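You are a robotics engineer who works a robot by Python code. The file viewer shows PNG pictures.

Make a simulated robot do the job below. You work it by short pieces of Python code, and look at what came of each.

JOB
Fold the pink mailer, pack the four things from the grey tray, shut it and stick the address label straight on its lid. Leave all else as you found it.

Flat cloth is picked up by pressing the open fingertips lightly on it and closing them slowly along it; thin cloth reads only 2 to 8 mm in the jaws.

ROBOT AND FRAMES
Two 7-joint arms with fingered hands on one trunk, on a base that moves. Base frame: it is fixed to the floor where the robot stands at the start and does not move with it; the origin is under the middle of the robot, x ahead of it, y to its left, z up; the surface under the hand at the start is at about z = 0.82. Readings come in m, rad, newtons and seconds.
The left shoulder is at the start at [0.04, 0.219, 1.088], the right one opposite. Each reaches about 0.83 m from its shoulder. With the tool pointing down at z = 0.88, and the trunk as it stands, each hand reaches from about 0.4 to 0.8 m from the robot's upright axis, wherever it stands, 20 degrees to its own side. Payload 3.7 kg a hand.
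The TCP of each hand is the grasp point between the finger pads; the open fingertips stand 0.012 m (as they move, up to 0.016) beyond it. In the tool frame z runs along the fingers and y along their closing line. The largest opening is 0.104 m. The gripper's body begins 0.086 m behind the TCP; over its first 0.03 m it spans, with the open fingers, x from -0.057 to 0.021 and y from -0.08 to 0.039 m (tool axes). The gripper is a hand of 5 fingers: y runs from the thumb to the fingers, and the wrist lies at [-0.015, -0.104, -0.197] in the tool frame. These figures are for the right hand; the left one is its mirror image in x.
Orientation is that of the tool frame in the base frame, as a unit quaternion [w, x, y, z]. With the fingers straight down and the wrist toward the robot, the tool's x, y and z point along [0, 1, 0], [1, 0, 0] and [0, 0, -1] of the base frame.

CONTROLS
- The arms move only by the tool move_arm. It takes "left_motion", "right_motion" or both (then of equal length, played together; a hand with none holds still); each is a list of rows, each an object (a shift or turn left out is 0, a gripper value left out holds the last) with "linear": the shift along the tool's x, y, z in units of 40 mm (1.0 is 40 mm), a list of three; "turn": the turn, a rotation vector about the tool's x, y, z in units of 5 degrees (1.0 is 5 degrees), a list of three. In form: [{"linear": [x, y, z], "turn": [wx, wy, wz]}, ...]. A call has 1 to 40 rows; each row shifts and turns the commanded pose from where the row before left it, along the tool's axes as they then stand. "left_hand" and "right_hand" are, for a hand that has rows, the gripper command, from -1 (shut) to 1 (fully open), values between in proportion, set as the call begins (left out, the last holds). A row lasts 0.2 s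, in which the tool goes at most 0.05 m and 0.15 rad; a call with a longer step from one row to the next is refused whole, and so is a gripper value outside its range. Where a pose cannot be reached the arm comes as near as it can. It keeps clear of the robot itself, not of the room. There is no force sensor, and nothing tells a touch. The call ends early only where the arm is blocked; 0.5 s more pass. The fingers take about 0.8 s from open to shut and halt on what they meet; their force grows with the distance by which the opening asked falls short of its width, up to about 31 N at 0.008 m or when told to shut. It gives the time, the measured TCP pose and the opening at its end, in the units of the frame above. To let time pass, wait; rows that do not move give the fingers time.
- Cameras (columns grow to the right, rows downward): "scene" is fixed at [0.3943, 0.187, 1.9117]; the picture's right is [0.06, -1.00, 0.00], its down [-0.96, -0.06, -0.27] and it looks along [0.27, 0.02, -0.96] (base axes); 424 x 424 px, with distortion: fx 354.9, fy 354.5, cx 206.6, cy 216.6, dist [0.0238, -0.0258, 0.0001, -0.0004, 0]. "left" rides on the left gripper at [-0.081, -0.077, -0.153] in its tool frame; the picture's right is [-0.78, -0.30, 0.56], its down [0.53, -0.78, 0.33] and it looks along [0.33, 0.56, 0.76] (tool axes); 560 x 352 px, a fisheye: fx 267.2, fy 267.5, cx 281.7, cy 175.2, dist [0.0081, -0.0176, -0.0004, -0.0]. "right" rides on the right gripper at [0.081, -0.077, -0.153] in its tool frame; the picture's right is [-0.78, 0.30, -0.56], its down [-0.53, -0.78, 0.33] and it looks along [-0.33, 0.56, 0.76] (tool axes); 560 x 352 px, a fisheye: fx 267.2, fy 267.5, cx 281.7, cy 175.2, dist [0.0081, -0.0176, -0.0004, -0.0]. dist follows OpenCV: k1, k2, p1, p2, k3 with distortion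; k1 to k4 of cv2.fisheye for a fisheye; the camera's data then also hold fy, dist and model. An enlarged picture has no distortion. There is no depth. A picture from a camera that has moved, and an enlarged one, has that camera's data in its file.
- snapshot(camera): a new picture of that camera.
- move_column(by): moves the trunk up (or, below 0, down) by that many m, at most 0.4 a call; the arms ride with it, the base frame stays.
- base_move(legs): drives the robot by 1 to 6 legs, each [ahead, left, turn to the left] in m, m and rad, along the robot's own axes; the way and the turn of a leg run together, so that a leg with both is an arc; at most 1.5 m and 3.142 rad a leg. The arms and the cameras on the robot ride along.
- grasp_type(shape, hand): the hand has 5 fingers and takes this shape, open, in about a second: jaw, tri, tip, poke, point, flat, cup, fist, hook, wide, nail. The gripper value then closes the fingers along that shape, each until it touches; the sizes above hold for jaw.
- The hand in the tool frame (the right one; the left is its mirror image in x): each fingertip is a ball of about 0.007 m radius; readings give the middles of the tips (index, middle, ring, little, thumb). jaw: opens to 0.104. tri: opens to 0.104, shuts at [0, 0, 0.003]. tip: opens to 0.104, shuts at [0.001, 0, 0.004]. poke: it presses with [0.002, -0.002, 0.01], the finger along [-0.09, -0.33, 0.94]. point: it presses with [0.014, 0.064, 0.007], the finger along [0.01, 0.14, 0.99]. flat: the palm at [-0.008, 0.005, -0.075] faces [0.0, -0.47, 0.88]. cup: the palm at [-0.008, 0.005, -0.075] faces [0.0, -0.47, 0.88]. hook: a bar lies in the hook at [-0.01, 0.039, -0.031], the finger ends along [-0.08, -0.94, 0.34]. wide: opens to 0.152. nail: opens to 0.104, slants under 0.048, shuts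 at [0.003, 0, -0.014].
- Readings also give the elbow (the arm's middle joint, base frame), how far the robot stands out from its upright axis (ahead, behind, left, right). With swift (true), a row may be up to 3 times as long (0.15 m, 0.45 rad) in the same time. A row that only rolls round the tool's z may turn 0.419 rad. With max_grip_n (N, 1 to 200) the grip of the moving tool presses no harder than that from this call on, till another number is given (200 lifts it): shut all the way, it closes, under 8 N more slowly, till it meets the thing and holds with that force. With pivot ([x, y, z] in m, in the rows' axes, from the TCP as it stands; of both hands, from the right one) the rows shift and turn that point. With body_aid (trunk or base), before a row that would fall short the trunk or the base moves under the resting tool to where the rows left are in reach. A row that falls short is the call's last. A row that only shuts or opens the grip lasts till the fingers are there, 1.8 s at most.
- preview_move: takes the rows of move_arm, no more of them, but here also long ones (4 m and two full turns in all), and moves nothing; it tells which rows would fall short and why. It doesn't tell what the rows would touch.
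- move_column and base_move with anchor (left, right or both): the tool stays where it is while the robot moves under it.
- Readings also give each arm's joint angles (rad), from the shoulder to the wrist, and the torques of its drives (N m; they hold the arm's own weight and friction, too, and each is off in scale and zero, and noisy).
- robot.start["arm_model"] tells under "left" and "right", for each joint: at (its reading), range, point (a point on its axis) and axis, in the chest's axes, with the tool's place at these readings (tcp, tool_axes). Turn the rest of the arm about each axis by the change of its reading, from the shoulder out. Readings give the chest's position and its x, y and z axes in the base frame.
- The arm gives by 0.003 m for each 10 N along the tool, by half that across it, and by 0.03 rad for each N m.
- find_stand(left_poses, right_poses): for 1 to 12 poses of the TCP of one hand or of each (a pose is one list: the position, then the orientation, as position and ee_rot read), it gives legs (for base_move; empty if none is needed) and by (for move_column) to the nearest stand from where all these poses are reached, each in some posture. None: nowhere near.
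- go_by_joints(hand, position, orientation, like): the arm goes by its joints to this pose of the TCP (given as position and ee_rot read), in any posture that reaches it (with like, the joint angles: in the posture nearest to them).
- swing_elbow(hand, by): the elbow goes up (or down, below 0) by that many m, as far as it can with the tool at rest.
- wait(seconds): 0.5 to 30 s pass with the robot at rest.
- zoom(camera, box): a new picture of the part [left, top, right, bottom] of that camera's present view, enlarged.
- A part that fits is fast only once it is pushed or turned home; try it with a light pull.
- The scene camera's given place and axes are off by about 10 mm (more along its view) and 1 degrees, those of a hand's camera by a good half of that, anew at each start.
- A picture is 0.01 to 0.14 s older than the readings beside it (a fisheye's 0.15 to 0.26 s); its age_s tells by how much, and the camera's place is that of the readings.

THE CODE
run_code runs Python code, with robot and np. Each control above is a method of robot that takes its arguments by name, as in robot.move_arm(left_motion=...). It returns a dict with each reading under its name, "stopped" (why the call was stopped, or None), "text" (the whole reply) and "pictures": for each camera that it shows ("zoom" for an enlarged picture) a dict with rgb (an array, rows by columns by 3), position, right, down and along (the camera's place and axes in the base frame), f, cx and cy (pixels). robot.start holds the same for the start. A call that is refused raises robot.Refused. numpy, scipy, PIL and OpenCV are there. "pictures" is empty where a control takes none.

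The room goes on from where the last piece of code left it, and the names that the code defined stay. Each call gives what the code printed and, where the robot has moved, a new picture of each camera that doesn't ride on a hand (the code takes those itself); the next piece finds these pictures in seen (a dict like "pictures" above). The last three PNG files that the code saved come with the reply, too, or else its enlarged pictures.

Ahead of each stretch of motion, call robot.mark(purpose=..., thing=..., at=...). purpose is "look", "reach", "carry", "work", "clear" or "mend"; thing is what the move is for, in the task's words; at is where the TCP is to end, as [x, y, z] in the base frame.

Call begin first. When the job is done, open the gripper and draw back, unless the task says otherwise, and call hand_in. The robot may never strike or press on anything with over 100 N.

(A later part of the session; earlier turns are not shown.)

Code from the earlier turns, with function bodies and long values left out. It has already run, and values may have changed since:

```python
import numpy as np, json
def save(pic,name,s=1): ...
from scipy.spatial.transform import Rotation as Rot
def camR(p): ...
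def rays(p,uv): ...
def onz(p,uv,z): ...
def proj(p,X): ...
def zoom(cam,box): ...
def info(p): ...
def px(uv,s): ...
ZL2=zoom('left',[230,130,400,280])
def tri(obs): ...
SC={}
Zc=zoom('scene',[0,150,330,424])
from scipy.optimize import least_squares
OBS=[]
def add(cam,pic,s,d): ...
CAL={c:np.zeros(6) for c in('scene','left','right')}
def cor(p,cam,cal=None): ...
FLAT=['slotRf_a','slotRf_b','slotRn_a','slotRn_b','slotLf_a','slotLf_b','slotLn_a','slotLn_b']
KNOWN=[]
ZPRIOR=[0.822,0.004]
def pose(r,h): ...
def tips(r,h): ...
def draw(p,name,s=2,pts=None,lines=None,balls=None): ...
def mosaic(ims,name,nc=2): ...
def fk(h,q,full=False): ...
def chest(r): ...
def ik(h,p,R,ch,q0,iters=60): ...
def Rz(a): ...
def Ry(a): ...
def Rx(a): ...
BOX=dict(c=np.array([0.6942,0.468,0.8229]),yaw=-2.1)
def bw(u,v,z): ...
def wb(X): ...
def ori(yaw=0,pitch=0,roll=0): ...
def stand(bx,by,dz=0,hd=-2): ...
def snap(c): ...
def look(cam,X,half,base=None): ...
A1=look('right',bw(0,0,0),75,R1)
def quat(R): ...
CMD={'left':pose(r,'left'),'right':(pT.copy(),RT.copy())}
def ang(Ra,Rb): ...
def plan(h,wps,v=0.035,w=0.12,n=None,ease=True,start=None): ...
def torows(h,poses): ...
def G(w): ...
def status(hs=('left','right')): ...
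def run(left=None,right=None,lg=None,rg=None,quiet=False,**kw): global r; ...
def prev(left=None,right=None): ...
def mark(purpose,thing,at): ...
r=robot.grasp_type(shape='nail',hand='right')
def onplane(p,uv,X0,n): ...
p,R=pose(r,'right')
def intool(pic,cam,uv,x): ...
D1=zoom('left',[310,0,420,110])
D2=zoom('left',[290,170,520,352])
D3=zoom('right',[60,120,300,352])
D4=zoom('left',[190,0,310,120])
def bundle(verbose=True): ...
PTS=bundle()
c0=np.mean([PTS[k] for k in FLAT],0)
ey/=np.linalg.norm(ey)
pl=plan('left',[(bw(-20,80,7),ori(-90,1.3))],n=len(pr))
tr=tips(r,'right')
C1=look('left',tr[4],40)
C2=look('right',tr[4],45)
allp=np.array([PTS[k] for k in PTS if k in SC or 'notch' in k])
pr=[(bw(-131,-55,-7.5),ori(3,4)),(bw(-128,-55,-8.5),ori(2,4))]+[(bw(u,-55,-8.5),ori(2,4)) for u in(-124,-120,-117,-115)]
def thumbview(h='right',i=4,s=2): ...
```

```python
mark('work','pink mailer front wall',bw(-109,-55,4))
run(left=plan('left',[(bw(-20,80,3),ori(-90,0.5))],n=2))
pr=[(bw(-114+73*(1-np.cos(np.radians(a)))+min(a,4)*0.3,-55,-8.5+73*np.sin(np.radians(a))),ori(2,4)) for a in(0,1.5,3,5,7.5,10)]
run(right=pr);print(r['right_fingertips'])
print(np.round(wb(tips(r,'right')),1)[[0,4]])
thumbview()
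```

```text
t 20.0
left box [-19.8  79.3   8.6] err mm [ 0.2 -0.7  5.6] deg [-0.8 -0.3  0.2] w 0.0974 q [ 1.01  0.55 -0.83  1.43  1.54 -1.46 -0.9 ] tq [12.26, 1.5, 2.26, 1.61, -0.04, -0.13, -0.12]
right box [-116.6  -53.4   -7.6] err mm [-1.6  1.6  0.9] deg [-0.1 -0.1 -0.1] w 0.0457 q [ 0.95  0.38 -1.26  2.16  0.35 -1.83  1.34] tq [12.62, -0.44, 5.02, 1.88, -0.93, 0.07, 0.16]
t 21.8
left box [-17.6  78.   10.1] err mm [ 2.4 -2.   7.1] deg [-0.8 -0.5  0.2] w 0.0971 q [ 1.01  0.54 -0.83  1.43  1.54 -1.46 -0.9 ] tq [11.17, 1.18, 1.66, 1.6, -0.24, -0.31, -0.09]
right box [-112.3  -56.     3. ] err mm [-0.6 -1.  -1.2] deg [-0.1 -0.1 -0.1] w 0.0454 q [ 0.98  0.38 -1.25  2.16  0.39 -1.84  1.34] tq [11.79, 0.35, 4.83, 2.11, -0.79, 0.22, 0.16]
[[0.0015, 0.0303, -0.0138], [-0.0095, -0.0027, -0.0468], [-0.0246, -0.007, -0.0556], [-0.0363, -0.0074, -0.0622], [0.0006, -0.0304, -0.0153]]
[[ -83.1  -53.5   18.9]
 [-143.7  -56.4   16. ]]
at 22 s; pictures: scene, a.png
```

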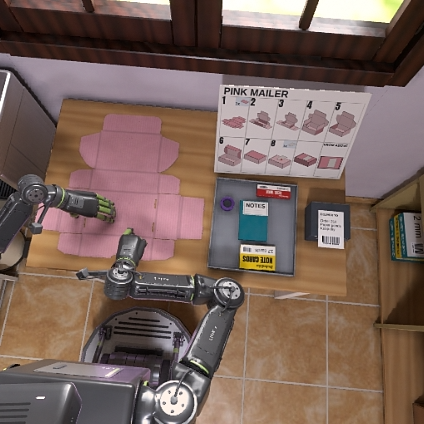

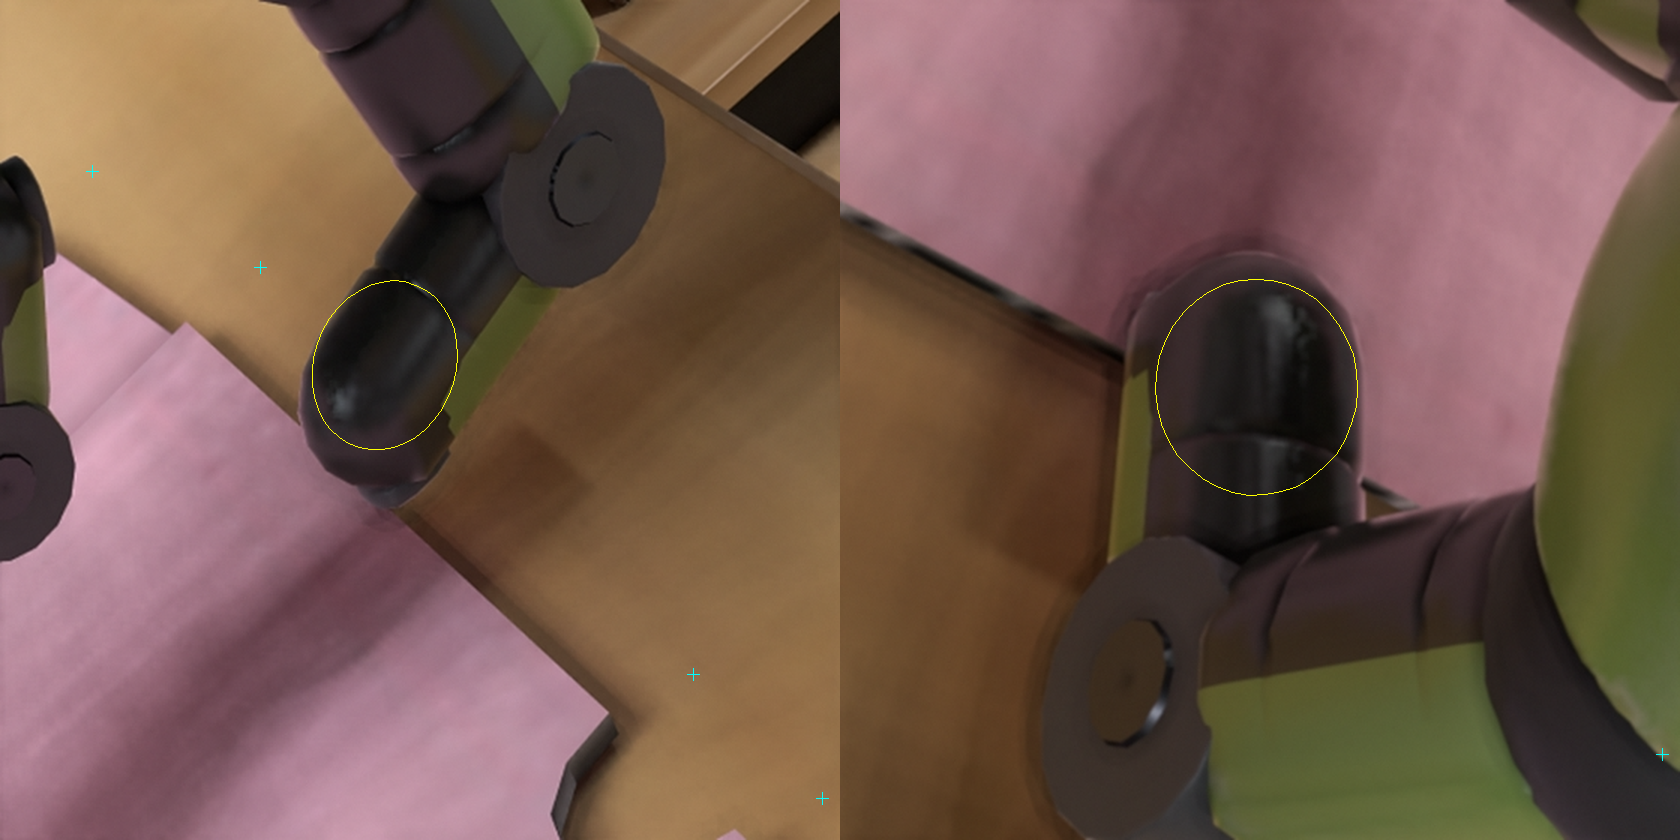

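```python
ANG=dict(F=0,B=0,eFR=0,eFL=0,eBR=0,eBL=0,R=0,Rs=0,Ri=0,L=0,Ls=0,Li=0,lid=0,dR=0,dL=0,tuck=0)
def model(A=None,box=None):
    A={**ANG,**(A or {})};box=box or BOX
    Rb=Rz(box['yaw'])@Ry(box.get('tilt',0))@Rx(box.get('roll',0));out={}
    # frame: origin o, e = direction away from hinge, t = along hinge, n = inner-face normal
    def child(o,e,t,n,a):
        a=np.radians(a);return o,np.cos(a)*e+np.sin(a)*n,t,np.cos(a)*n-np.sin(a)*e
    def poly(f,P): o,e,t,n=f;return np.array([o+e*a+t*b for a,b in P])
    U,V,N=np.eye(3);O=np.zeros(3)
    out['base']=poly((O,U,V,N),[(-75,-117),(75,-117),(75,117),(-75,117)])
    for nm,sg in(('F',-1),('B',1)):
        f=child(U*75*sg,U*sg,V,N,A[nm]);out[nm]=poly(f,[(0,-113.5),(72.5,-113.5),(72.5,113.5),(0,113.5)])
        for sd,sv in(('R',-1),('L',1)):
            g=child(f[0]+f[2]*113.5*sv,f[2]*sv,f[1],f[3],A['e'+nm+sd]);out['e'+nm+sd]=poly(g,[(0,1.5),(65,2),(69.5,6),(69.5,54.5),(44.5,67.5),(0,69.5)])
        if nm=='B':
            l=child(f[0]+f[1]*72.5,f[1],V,f[3],A['lid']);out['lid']=poly(l,[(0,-105),(144.3,-105),(144.3,105),(0,105)])
            for sd,sv in(('R',-1),('L',1)):
                g=child(l[0]+V*105*sv,V*sv,l[1],l[3],A['d'+sd]);out['d'+sd]=poly(g,[(0,2),(16,7),(32,18),(48,36),(63.5,63.5),(63.5,115),(0,138)])
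            g=child(l[0]+l[1]*144.3,l[1],V,l[3],A['tuck']);out['tuck']=poly(g,[(0,-100),(49,-99),(61,-94),(66.5,-82),(66.5,82),(61,94),(49,99),(0,100)])
    for sd,sv in(('R',-1),('L',1)):
        f=child(V*117*sv,V*sv,U,N,A[sd]);out[sd]=poly(f,[(0,-75.5),(73,-75.5),(73,75.5),(0,75.5)])
        g=child(f[0]+f[1]*73,f[1],U,f[3],A[sd+'s']);out[sd+'s']=poly(g,[(0,-71.3),(6.5,-71.3),(6.5,71.3),(0,71.3)])
        k=child(g[0]+g[1]*6.5,g[1],U,g[3],A[sd+'i']);out[sd+'i']=poly(k,[(0,-71.3),(70.5,-68.3),(70.5,-54),(74.3,-52),(74.3,-27),(70.5,-25),(70.5,25),(74.3,27),(74.3,52),(70.5,54),(70.5,68.3),(0,71.3)])
        for q,su in(('f',1),('n',-1)): out['slot'+sd+q]=np.array([[su*54.5,sv*109.6,0],[su*23.9,sv*109.6,0]])
    return {k:box['c']+v@Rb.T/1000 for k,v in out.items()}
def mlines(A=None,box=None): return [np.r_[v,v[:1]] for v in model(A,box).values()]
def fit(obs,free,pose_free=('x','y','yaw'),apply=True,prior=None):
    """obs: (cam,pic,uv,panel,index) ; index may be a pair (i,j) for a point on that edge"""
    obs=[(cor(p,c),np.array(uv,float),pn,i) for c,p,uv,pn,i in obs]
    def un(x):
        b=dict(BOX);b['c']=BOX['c'].copy()
        for k,val in zip(pose_free,x):
            if k in 'xyz': b['c']['xyz'.index(k)]+=val/1000
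            else: b[k]=BOX.get(k,0)+val
        return dict(zip(free,x[len(pose_free):])),b
    x0=np.r_[np.zeros(len(pose_free)),[ANG[k] for k in free]]
    def res(x):
        A,b=un(x);M=model(A,b);e=[]
        for p,uv,pn,i in obs:
            d=rays(p,uv)[0];o=p['position']
            if isinstance(i,tuple):
                a,c=M[pn][i[0]],M[pn][i[1]];n=np.cross(d,c-a);e.append([(a-o)@n/np.linalg.norm(n)*1000])
            else:
                w=M[pn][i]-o;e.append((w-d*(w@d))*1000)
        e.append((x-x0)*0.01)
        return np.concatenate(e)
    s=least_squares(res,x0);A,b=un(s.x)
    print({k:round(float(v),1) for k,v in A.items()},b,'rms',round(float(np.sqrt((s.fun**2).sum()/len(obs))),2))
    if apply: ANG.update(A);BOX.update(b)
def overlay(cam,pic,name,s=2,**k): return draw(cor(pic,cam),name,s,lines=mlines(),**k)
TE=onz(cor(Zc,'scene'),px([(82,515),(1050,602)],2.5),0.8213);print(TE,wb(TE))
Sz=zoom('scene',[25,100,215,280]);overlay('scene',Sz,'a.png',3)
```

```text
[[ 0.5104  0.7442  0.8213]
 [ 0.4825 -0.1905  0.8213]] [[-191.4211  267.3823   -2.0323]
 [-188.3514 -667.7296   -2.0323]]
at 23 s; pictures: a.png
```

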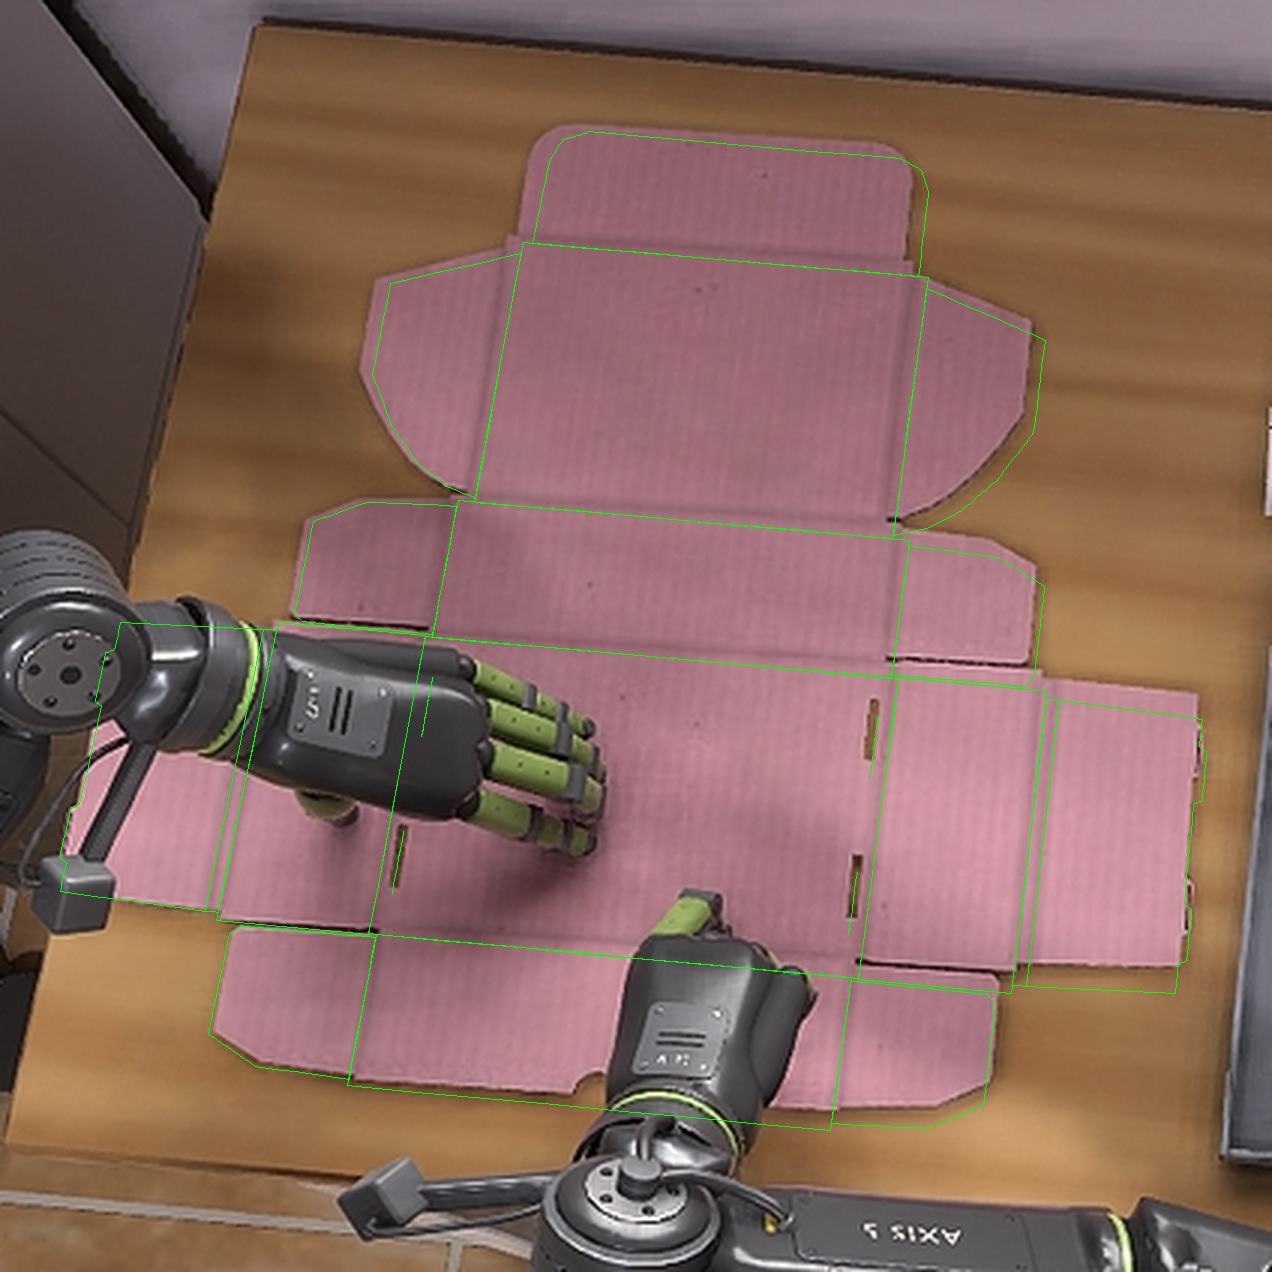

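```python
T0=dict(c=BOX['c'].copy(),yaw=BOX['yaw'])
def S(pic,cam,s,lst): return [(cam,pic,px(uv,s),pn,i) for uv,pn,i in lst]
fit(S(Sz,'scene',3,[((1198,694),'Ri',10+0),((1180,966),'Ri',1),((509,236),'lid',2),((352,1078),'F',2),((1031,320),'dR',5),((377,278),'dL',5)]),[])
cur=dict(BOX);cur['c']=BOX['c'].copy()
tgt=dict(c=T0['c']+Rz(T0['yaw'])@np.array([-0.148,0.0,0]),yaw=T0['yaw'])
dR=Rz(tgt['yaw']-cur['yaw'])
pl0,Rl0=CMD['left']
pl1=tgt['c']+dR@(pl0-cur['c'])+[0,0,0.001];Rl1=dR@Rl0
BOX.update(tgt)
print('left in blank',wb(pl1))
pr=plan('right',[(bw(60,-140,50),ori(30,10)),(bw(145,-305,60),ori(90,20))],v=0.035,w=0.12)
pl=plan('left',[(pl1,Rl1)],n=len(pr))
prev(left=pl,right=pr)
```

```text
{} {'c': array([0.6992, 0.4719, 0.8233]), 'yaw': np.float64(-0.5019139029088922)} rms 0.65
left in blank [-24.4404  79.1632   4.    ]
17 rows: every row is in reach
left fingertips at the last pose, as now bent (base frame): [[0.513, 0.497, 0.826], [0.53, 0.495, 0.825], [0.547, 0.493, 0.829], [0.562, 0.496, 0.848], [0.525, 0.612, 0.826]]
right fingertips at the last pose, as now bent (base frame): [[0.679, 0.189, 0.906], [0.688, 0.147, 0.926], [0.704, 0.14, 0.932], [0.715, 0.136, 0.938], [0.677, 0.132, 0.886]]
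at 23 s; pictures: scene
```

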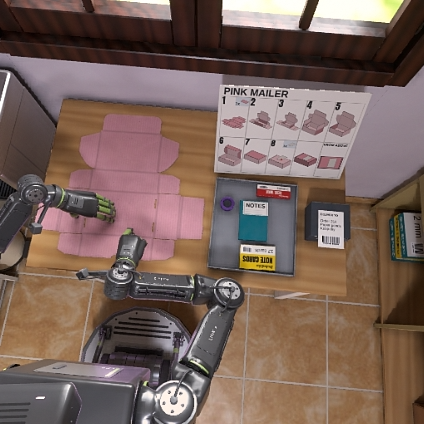

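```python
mark('carry','pink mailer',pl1)
run(left=pl,right=pr)
Sz=zoom('scene',[10,140,230,360]);overlay('scene',Sz,'a.png',3)
```

```text
t 27.0
left box [-23.2  77.4   7. ] err mm [ 1.2 -1.8  3. ] deg [-0.3 -0.1  0.2] w 0.103 q [ 0.77  0.83 -0.8   2.1   1.53 -1.36 -0.57] tq [10.6, 2.95, 2.72, 1.5, 0.36, 0.03, -0.15]
right box [ 145.4 -306.5   60.2] err mm [ 0.4 -1.5  0.2] deg [ 0.3  0.1 -0.2] w 0.0458 q [ 1.13  0.83 -0.88  1.03  2.13 -1.58 -1.42] tq [15.28, 4.73, 4.83, 2.1, 0.81, 0.22, 0.19]
at 27 s; pictures: scene, a.png
```

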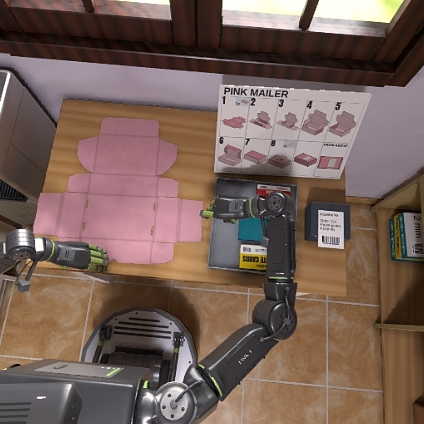

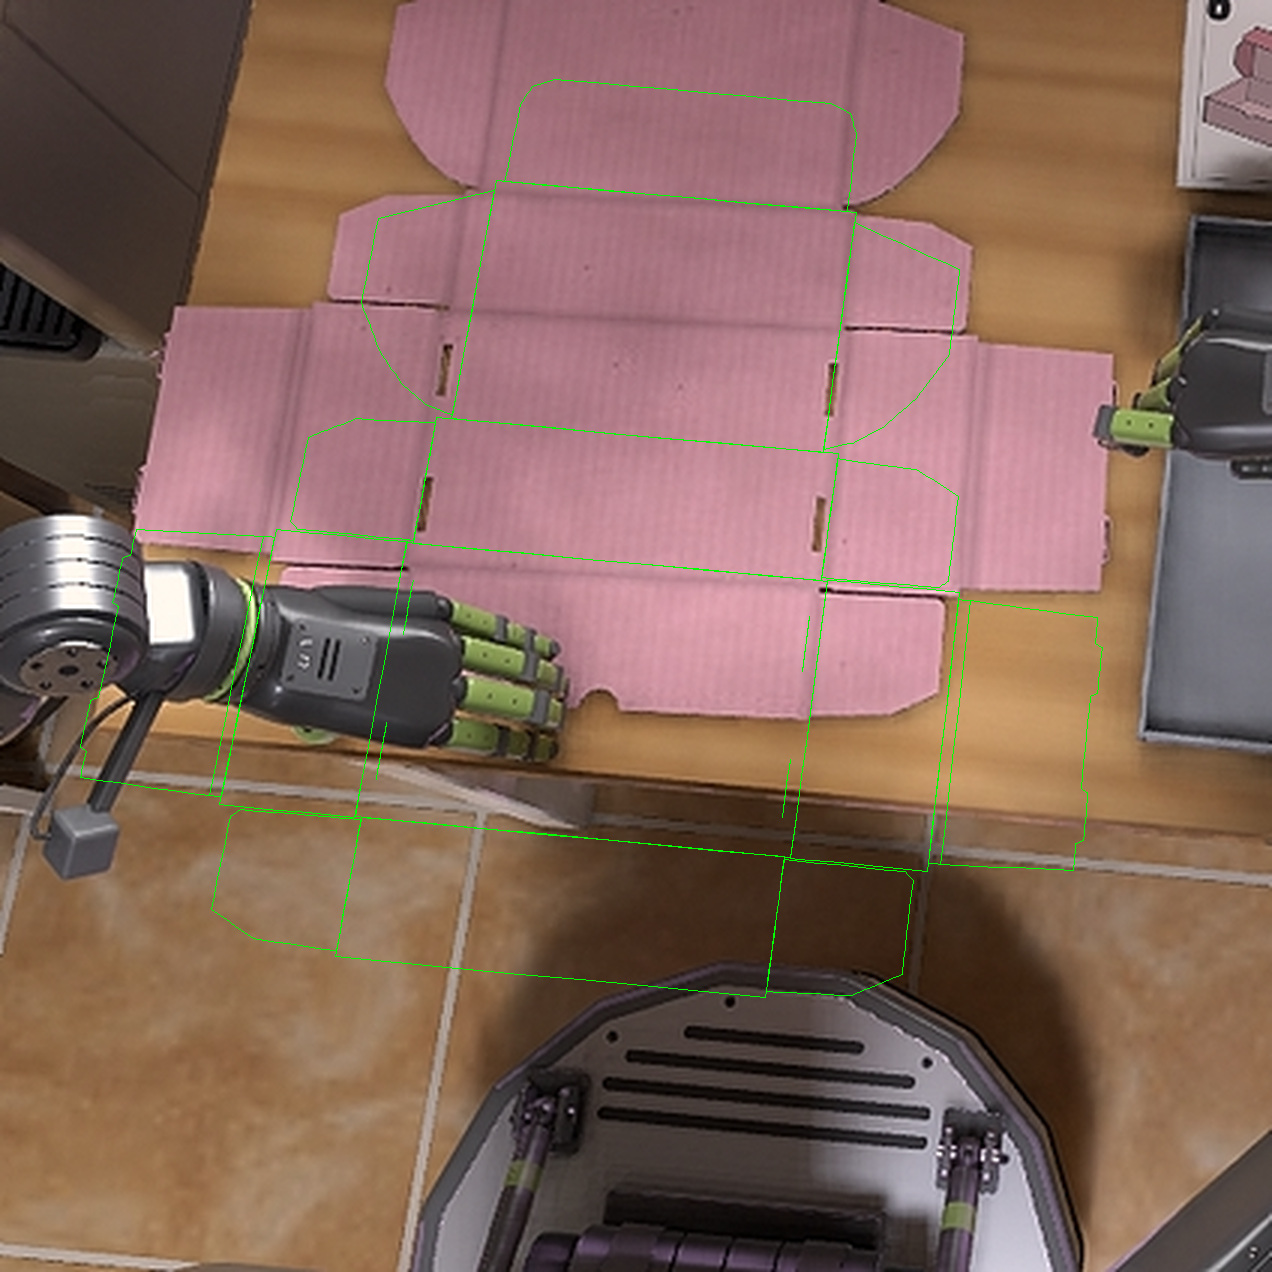

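```python
BOX.update(cur)
fit(S(Sz,'scene',3,[((1113,354),'Ri',10),((1100,590),'Ri',1),((175,307),'Li',10),((136,540),'Li',1),((963,35),'dR',5)]),[])
cur=dict(BOX);cur['c']=BOX['c'].copy()
RL=ori(-10,-2);RR=ori(10,-4)
def tcp_for(tipw,off,R): return np.array(tipw)-R@np.array(off)
offL=[0.0108,0.0587,0.0043];offR=[0.0015,0.0303,-0.0138]
pL=tcp_for(bw(88,226,3.2),offL,RL);pR=tcp_for(bw(86,-228,4.2),offR,RR)
up=np.array([0,0,1.])
p0=CMD['left'][0]
pl=plan('left',[(p0+up*0.025+[0.015,0.005,0],CMD['left'][1]),(pL+up*0.04+[-0.03,-0.02,0],ori(-22,-2)),(pL+up*0.012,RL),(pL,RL)],v=0.035,w=0.13)
pr=plan('right',[(pR+up*0.035+[-0.01,-0.01,0],ori(25,0)),(pR+up*0.012,RR),(pR,RR)],n=len(pl))
prev(left=pl,right=pr)
mark('mend','pink mailer',pL)
run(left=pl,right=pr)
print(np.round(wb(tips(r,'left')),1));print(np.round(wb(tips(r,'right')),1)[[0,4]])
def ownview(i={'left':1,'right':0},half=45):
    ims=[]
    for h in('left','right'):
        t=tips(r,h);C=look(h,t[i[h]],half);ims.append(draw(cor(C,h),'a.png',1.5,balls=t[[i[h]]],lines=mlines()))
    mosaic(ims,'a.png')
ownview()
```

```text
{} {'c': array([0.686 , 0.474 , 0.8233]), 'yaw': np.float64(0.4560743765175099)} rms 0.85
16 rows: every row is in reach
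left fingertips at the last pose, as now bent (base frame): [[0.768, 0.684, 0.83], [0.77, 0.7, 0.829], [0.776, 0.717, 0.832], [0.776, 0.732, 0.852], [0.653, 0.709, 0.835]]
right fingertips at the last pose, as now bent (base frame): [[0.773, 0.246, 0.827], [0.745, 0.231, 0.862], [0.745, 0.215, 0.871], [0.746, 0.204, 0.878], [0.714, 0.235, 0.833]]
t 30.9
left box [ 28.3 224.8  12.1] err mm [-0.2 -0.7  2.5] deg [ 0.1  0.  -0.1] w 0.1039 q [ 0.85  0.86 -0.74  1.78  0.87 -1.35  0.52] tq [13.54, 3.67, 4.57, 2.13, -0.29, 0.81, -0.12]
right box [  53.8 -233.3   -7.6] err mm [-1.7  1.6 -0.2] deg [-0.1 -0.1  0. ] w 0.0458 q [ 1.23  0.74 -1.28  1.55  1.   -1.14  0.61] tq [15.41, 1.99, 6.53, 1.08, -0.37, 0.57, 0.11]
[[ 83.6 209.    6.9]
 [ 88.2 225.7   5.7]
 [ 92.3 242.   10. ]
 [ 92.6 256.8  29.1]
 [-30.9 235.1  12.3]]
[[  84.3 -226.4    4.1]
 [  24.4 -236.7    9.5]]
at 31 s; pictures: scene, a.png
```

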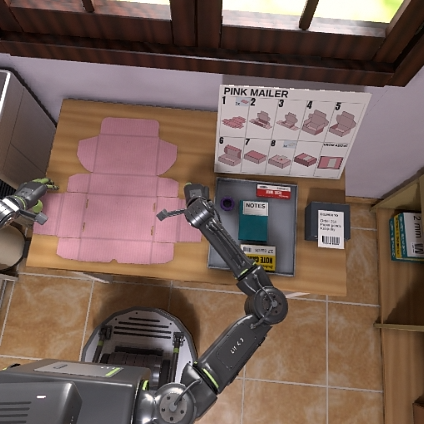

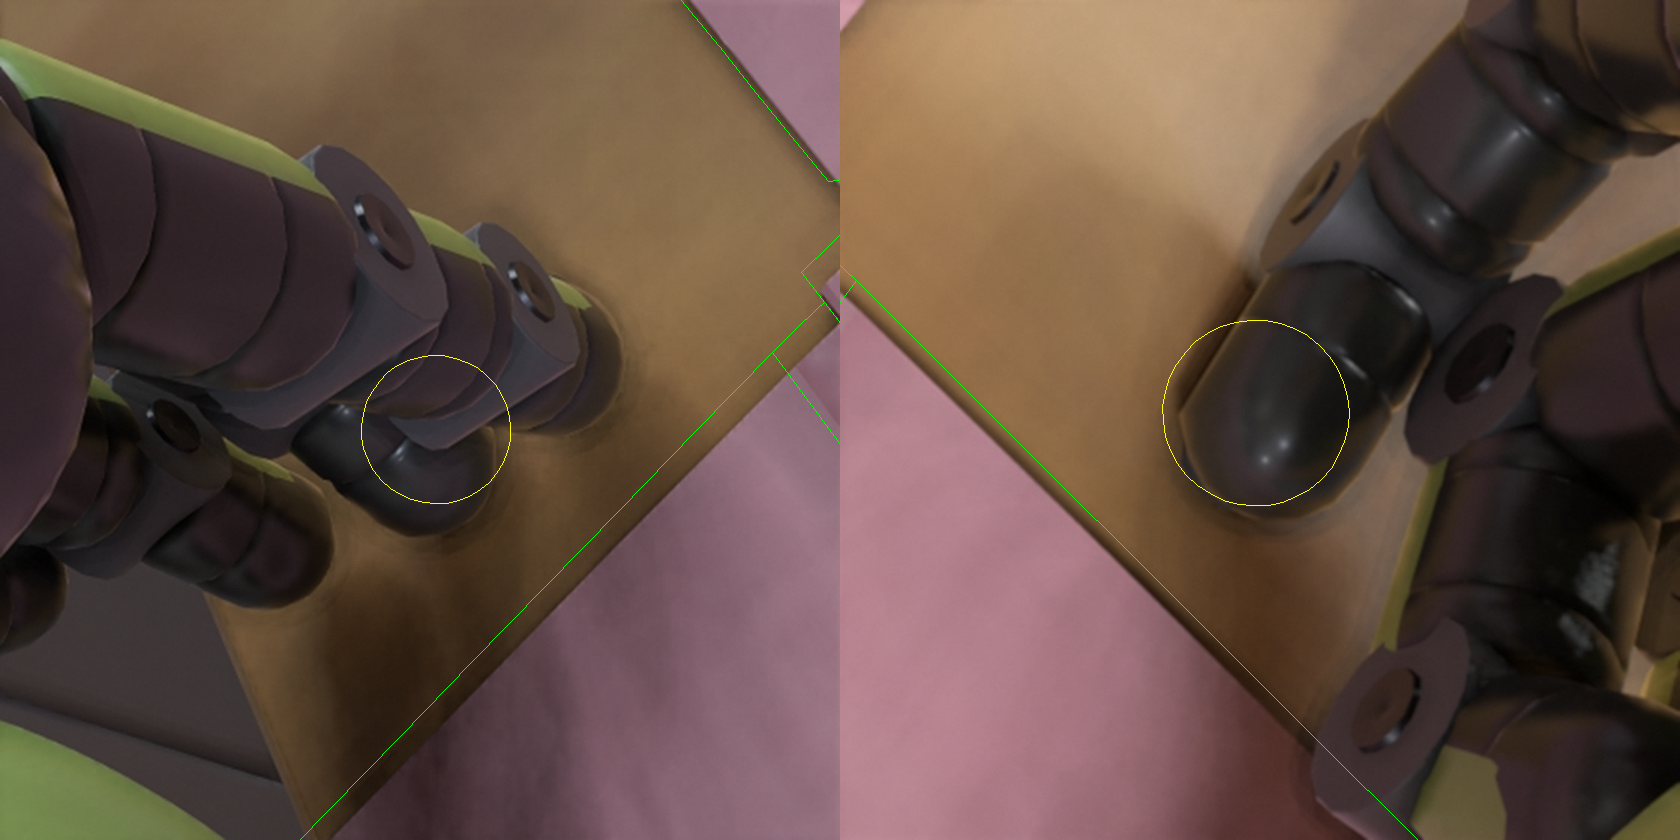

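```python
RL1=ori(0,-2)
a1=tcp_for(bw(74,226,3.2),offL,RL1);b1=tcp_for(bw(73,-228,4.4),offR,RR)
BOX.update(tgt);BOX['c']=tgt['c'].copy()
RL2=ori(0,-2);RR2=ori(10,-4)
a2=tcp_for(bw(75.5,226,3.2),offL,RL2);b2=tcp_for(bw(74.5,-228,4.4),offR,RR2)
pl=plan('left',[(a1,RL1),(a2,RL2)],v=0.02,w=0.2,n=12);pr=plan('right',[(b1,RR),(b2,RR2)],v=0.02,w=0.2,n=12)
prev(left=pl,right=pr)
mark('carry','pink mailer',a2)
run(left=pl,right=pr)
Sz=zoom('scene',[10,140,230,360]);overlay('scene',Sz,'b.png',3);ownview()
```

```text
12 rows: every row is in reach
left fingertips at the last pose, as now bent (base frame): [[0.626, 0.682, 0.83], [0.628, 0.699, 0.829], [0.63, 0.716, 0.833], [0.628, 0.731, 0.852], [0.509, 0.691, 0.835]]
right fingertips at the last pose, as now bent (base frame): [[0.611, 0.245, 0.828], [0.583, 0.23, 0.863], [0.581, 0.214, 0.871], [0.583, 0.203, 0.878], [0.551, 0.236, 0.833]]
t 34.1
left box [ 17.9 213.7  12.9] err mm [ 0.9 -1.5  3.3] deg [0.1 0.  0.1] w 0.1036 q [ 0.6   1.12 -0.68  2.36  0.77 -1.48  1.  ] tq [8.09, 3.74, 3.03, 1.49, -0.11, 0.12, -0.09]
right box [  43.1 -235.4   -5.5] err mm [-1.  -0.5  1.7] deg [-0.1  0.3  0.3] w 0.0457 q [ 1.11  1.06 -1.28  2.22  0.84 -1.28  1.  ] tq [10.65, 2.77, 5.67, 0.9, -0.56, 0.36, 0.14]
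at 34 s; pictures: scene, b.png, a.png
```

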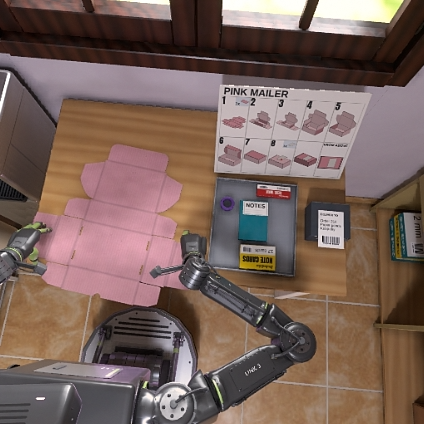

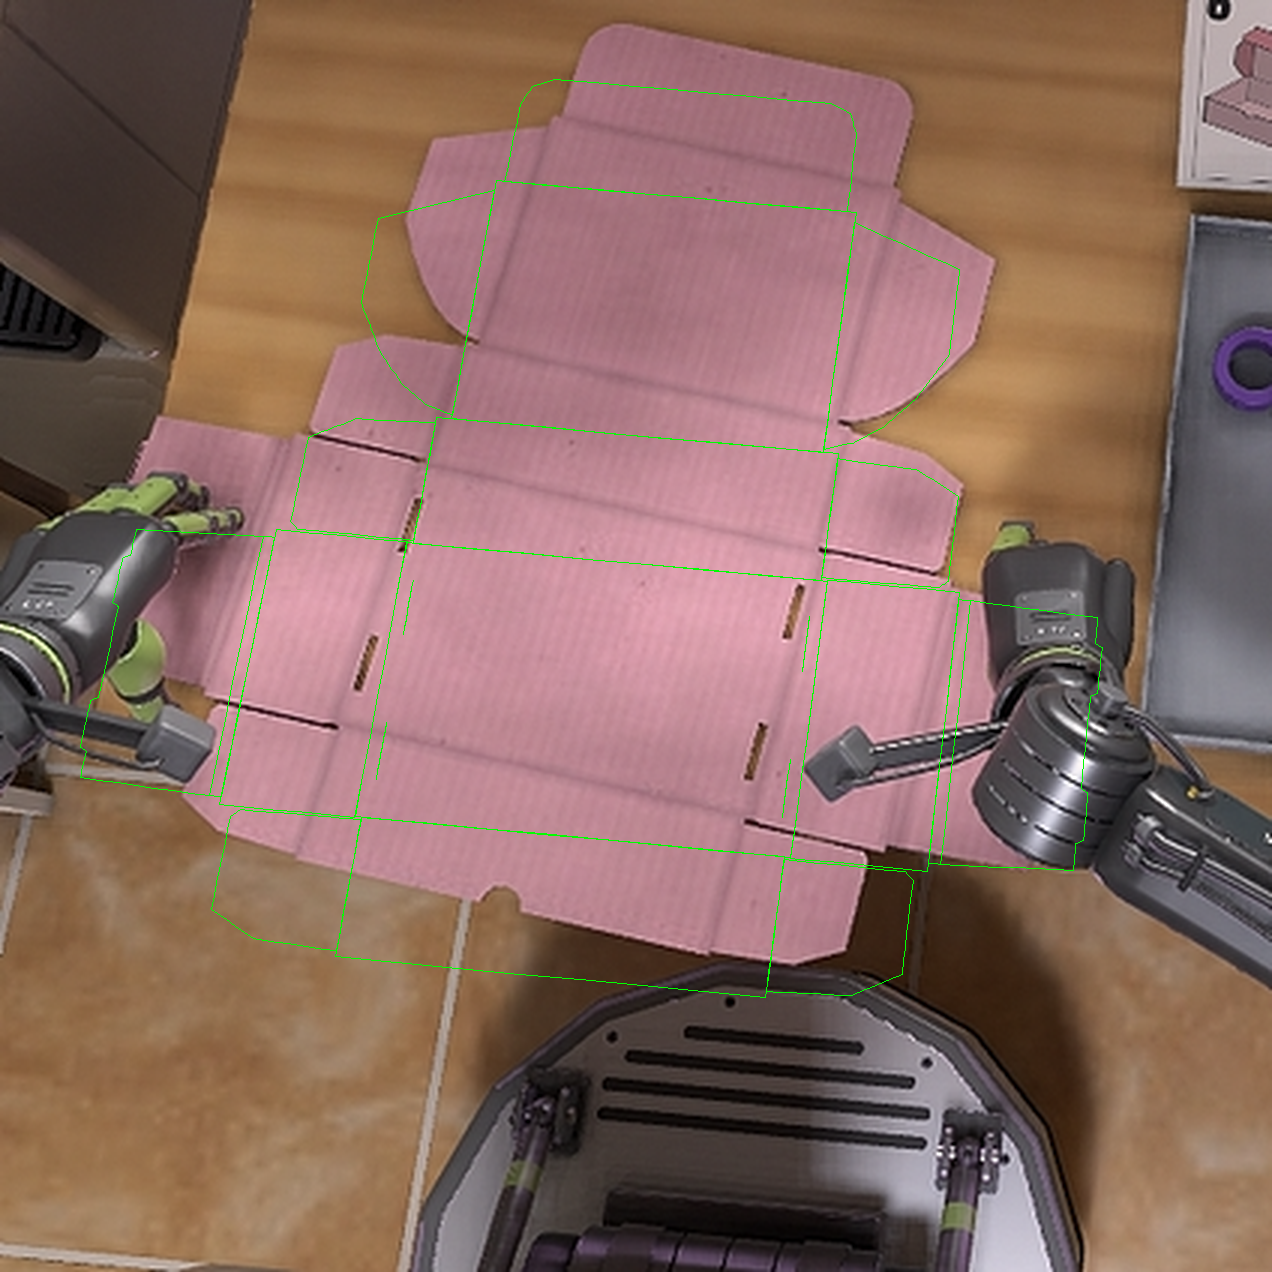

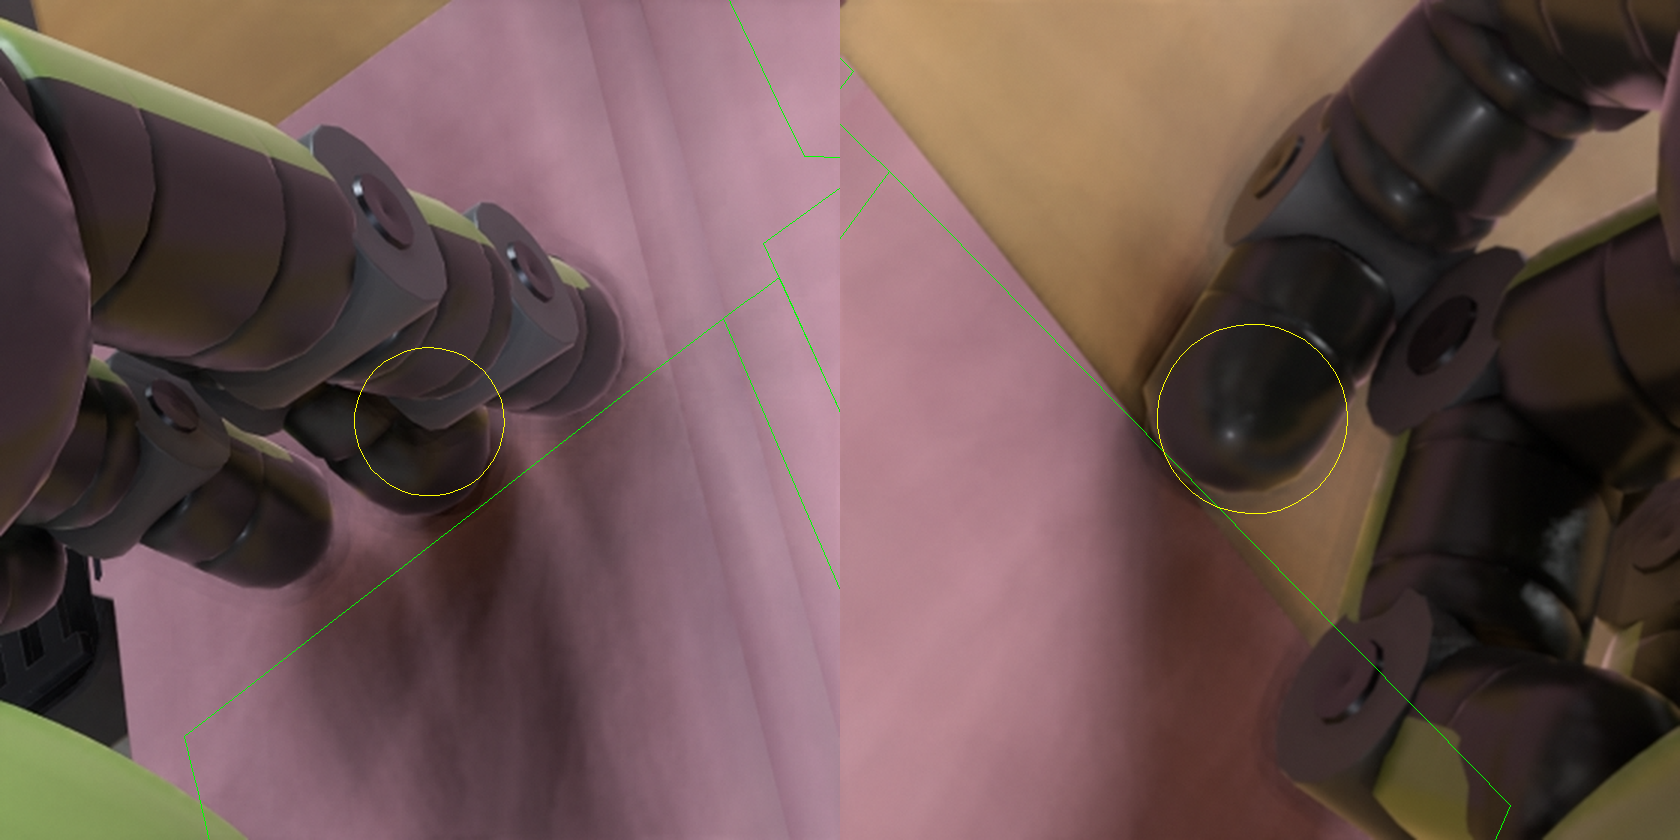

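```python
fit(S(Sz,'scene',3,[((158,416),'Li',10),((553,117),'lid',2),((898,189),'lid',1),((994,261),'dR',5),((433,140),'dL',5),((710,953),'F',1),((298,859),'F',2)]),[])
cur=dict(BOX);cur['c']=BOX['c'].copy()
print('R tip in blank',wb(tips(r,'right')[0]))
RLa=ori(3,-2);pa=tcp_for(bw(84,228,1.2),offL,RLa)
p0=CMD['left'][0]
pl=plan('left',[(p0+up*0.012+[0.008,0,0],CMD['left'][1]),(pa+up*0.014+[-0.004,0,0],RLa),(pa,RLa)],v=0.018,w=0.1)
mark('mend','pink mailer',pa)
run(left=pl)
# pivot about the right nail
piv=bw(69.5,-228,0);dyaw=T0['yaw']-cur['yaw']
fin=dict(c=piv+Rz(dyaw)@(cur['c']-piv),yaw=T0['yaw']);print(fin,tgt)
BOX.update(fin)
RLb=ori(0,-2);pb=tcp_for(bw(75,228,1.2),offL,RLb)
mark('carry','pink mailer',pb)
run(left=plan('left',[(pb,RLb)],n=8))
Sz=zoom('scene',[10,140,230,360]);overlay('scene',Sz,'b.png',3);ownview()
```

```text
{} {'c': array([0.5773, 0.487 , 0.8233]), 'yaw': np.float64(-9.166183471051854)} rms 0.93
R tip in blank [  71.6998 -233.5846    5.9464]
t 35.7
left box [ 26.6 214.4  10.1] err mm [0.4 0.2 2.5] deg [0.1 0.  0.2] w 0.1034 q [ 0.71  1.   -0.7   2.1   0.82 -1.41  0.76] tq [10.78, 3.83, 4.17, 1.63, -0.56, 0.7, -0.07]
right box [  42.4 -244.2   -5.4] err mm [-0.8 -0.4  1.8] deg [-0.1  0.3  0.3] w 0.0454 q [ 1.11  1.06 -1.28  2.22  0.84 -1.28  1.  ] tq [10.39, 3.41, 5.79, 0.68, -0.54, 0.41, 0.11]
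{'c': array([0.5477, 0.481 , 0.8233]), 'yaw': np.float64(-1.8960936944226672)} {'c': array([0.5449, 0.4756, 0.8233]), 'yaw': np.float64(-1.8960936944226672)}
t 38.5
left box [ 17.1 217.6  10.5] err mm [0.6 0.4 2.9] deg [ 0.  -0.5  0.1] w 0.1041 q [ 0.57  1.13 -0.66  2.35  0.76 -1.45  0.98] tq [8.3, 4.34, 3.13, 1.39, -0.23, 0.19, -0.03]
right box [  40.4 -240.9   -5.3] err mm [-1.1 -0.5  1.9] deg [-0.1  0.3  0.3] w 0.0454 q [ 1.11  1.06 -1.28  2.22  0.84 -1.28  1.  ] tq [10.34, 3.52, 5.65, 0.97, -0.56, 0.31, 0.17]
at 39 s; pictures: scene, b.png, a.png
```

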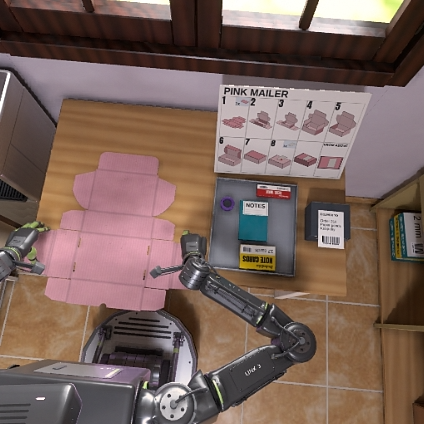

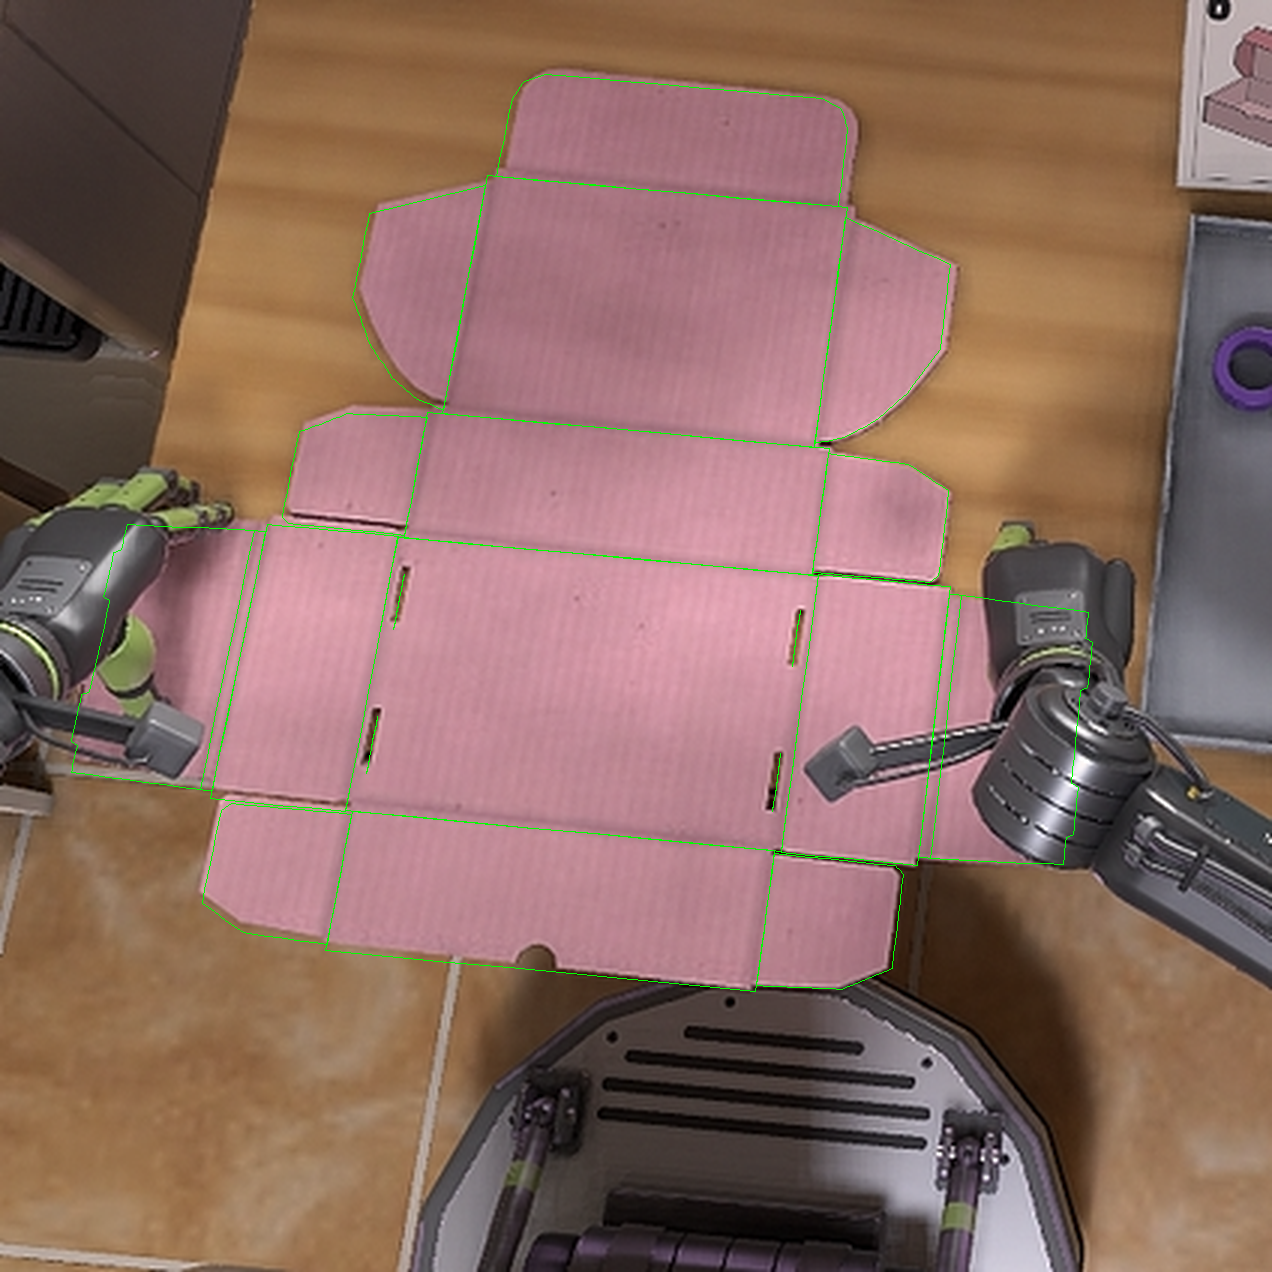

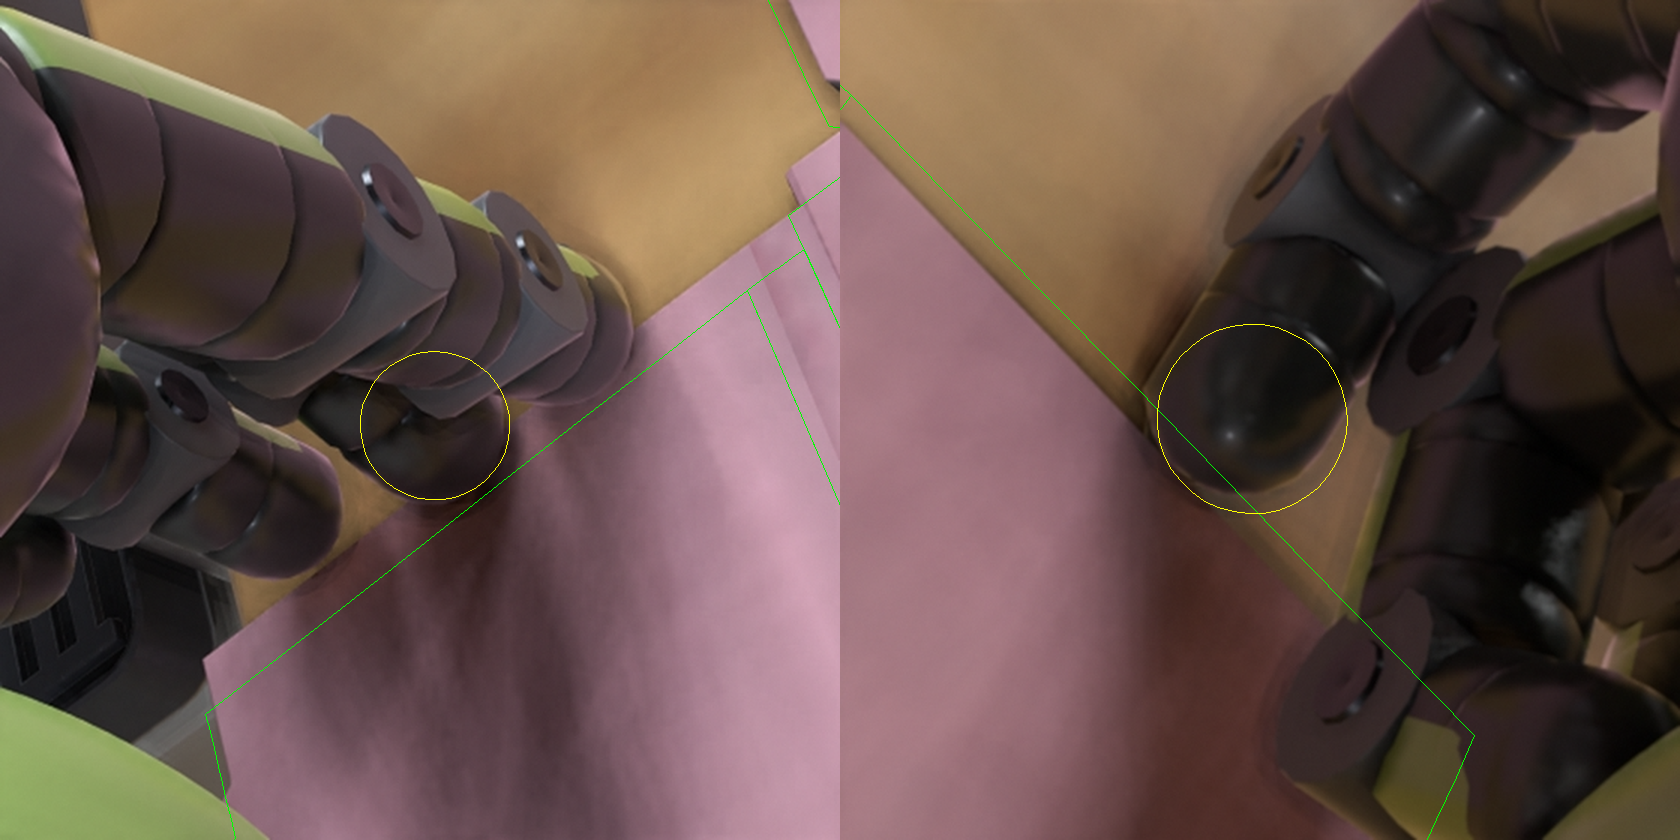

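```python
fit(S(Sz,'scene',3,[((377,207),'dL',5),((492,172),'lid',2),((959,267),'dR',5),((330,942),'F',2),((753,988),'F',1),((406,567),'slotLf',0),((771,809),'slotRn',0),((801,610),'slotRf',0)]),[])
print('table edge',wb(TE))
offT=[0.0,-0.0593,0.0016]
RS=ori(-8,24);ps=tcp_for(bw(-67,10,12),offT,RS)
p0=CMD['left'][0];q0=CMD['right'][0]
pl=plan('left',[(p0+up*0.025+[0.005,-0.01,0],ori(-1,2)),(ps+up*0.02+[0,0.03,0],ori(-8,22)),(ps,RS)],v=0.035,w=0.12)
pr=plan('right',[(q0+up*0.03+[0.01,0,0],ori(18,0)),(bw(148,-315,55),ori(90,20))],v=0.035,w=0.13)
n=max(len(pl),len(pr))
pl=plan('left',[(p0+up*0.025+[0.005,-0.01,0],ori(-1,2)),(ps+up*0.02+[0,0.03,0],ori(-8,22)),(ps,RS)],n=n)
prev(left=pl,right=pr)
mark('reach','pink mailer base and back wall',ps)
run(left=pl,right=pr)
r=robot.grasp_type(shape='flat',hand='right');print(r['right_fingertips'],r['right_grip_width']);print(np.round(wb(tips(r,'right')),1));print(np.round(wb(tips(r,'left')),1))
Sz=zoom('scene',[40,150,290,400]);overlay('scene',Sz,'b.png',3)
C=look('left',tips(r,'left')[4],50);draw(cor(C,'left'),'a.png',1.5,balls=tips(r,'left')[[4]],lines=mlines()+[TE])
```

```text
{} {'c': array([0.5499, 0.4805, 0.8233]), 'yaw': np.float64(-2.5399079563600937)} rms 1.46
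table edge [[ -51.1808  261.6927   -2.0323]
 [ -37.6039 -673.3257   -2.0323]]
14 rows: left hand would fall short: row 6, 7, 8, 9, 10, 11 (row 6: joint 4 at its end (1 is at the shoulder); short by 0.011 m and 0.017 rad; another posture of the arm reaches the last pose; with body_aid the robot looks for a place from which the rows are in reach)
left fingertips at the last pose, as now bent (base frame): [[0.589, 0.467, 0.884], [0.593, 0.484, 0.883], [0.595, 0.501, 0.887], [0.588, 0.517, 0.903], [0.483, 0.493, 0.837]]
right fingertips at the last pose, as now bent (base frame): [[0.684, 0.183, 0.901], [0.692, 0.14, 0.921], [0.708, 0.133, 0.927], [0.718, 0.129, 0.933], [0.681, 0.125, 0.881]]
t 40.3
left box [  9.1 156.1  49.1] err mm [ 23.1 153.6  11.5] deg [ 2.2 15.1  4.5] w 0.1041 q [ 0.67  1.   -0.73  2.51  0.59 -1.57  1.06] tq [8.64, 4.06, 3.8, 1.74, -0.57, 0.59, -0.1]
right box [  84.8 -248.4   42.9] err mm [-63.2  66.6 -12.1] deg [-10.9   8.9 -46.6] w 0.0454 q [ 1.15  1.18 -1.2   1.99  1.44 -0.86  0.06] tq [10.11, 4.24, 6.38, 0.83, -0.14, 0.83, 0.21]
[[0.0103, 0.0942, -0.0219], [-0.011, 0.1031, -0.0159], [-0.0343, 0.09, -0.0173], [-0.0545, 0.0677, -0.0295], [0.0493, 0.052, -0.0456]] 0.0961
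[[ 145.7 -180.3   75.6]
 [ 166.9 -189.2   69.5]
 [ 173.1 -215.2   68.1]
 [ 169.8 -246.4   76.5]
 [  87.1 -182.8   96.3]]
[[ 67.  145.5  55.3]
 [ 69.2 163.7  53.9]
 [ 70.3 180.7  57.9]
 [ 65.4 195.6  76.2]
 [-49.6 159.4  37.9]]
at 41 s; pictures: scene, b.png, a.png
```

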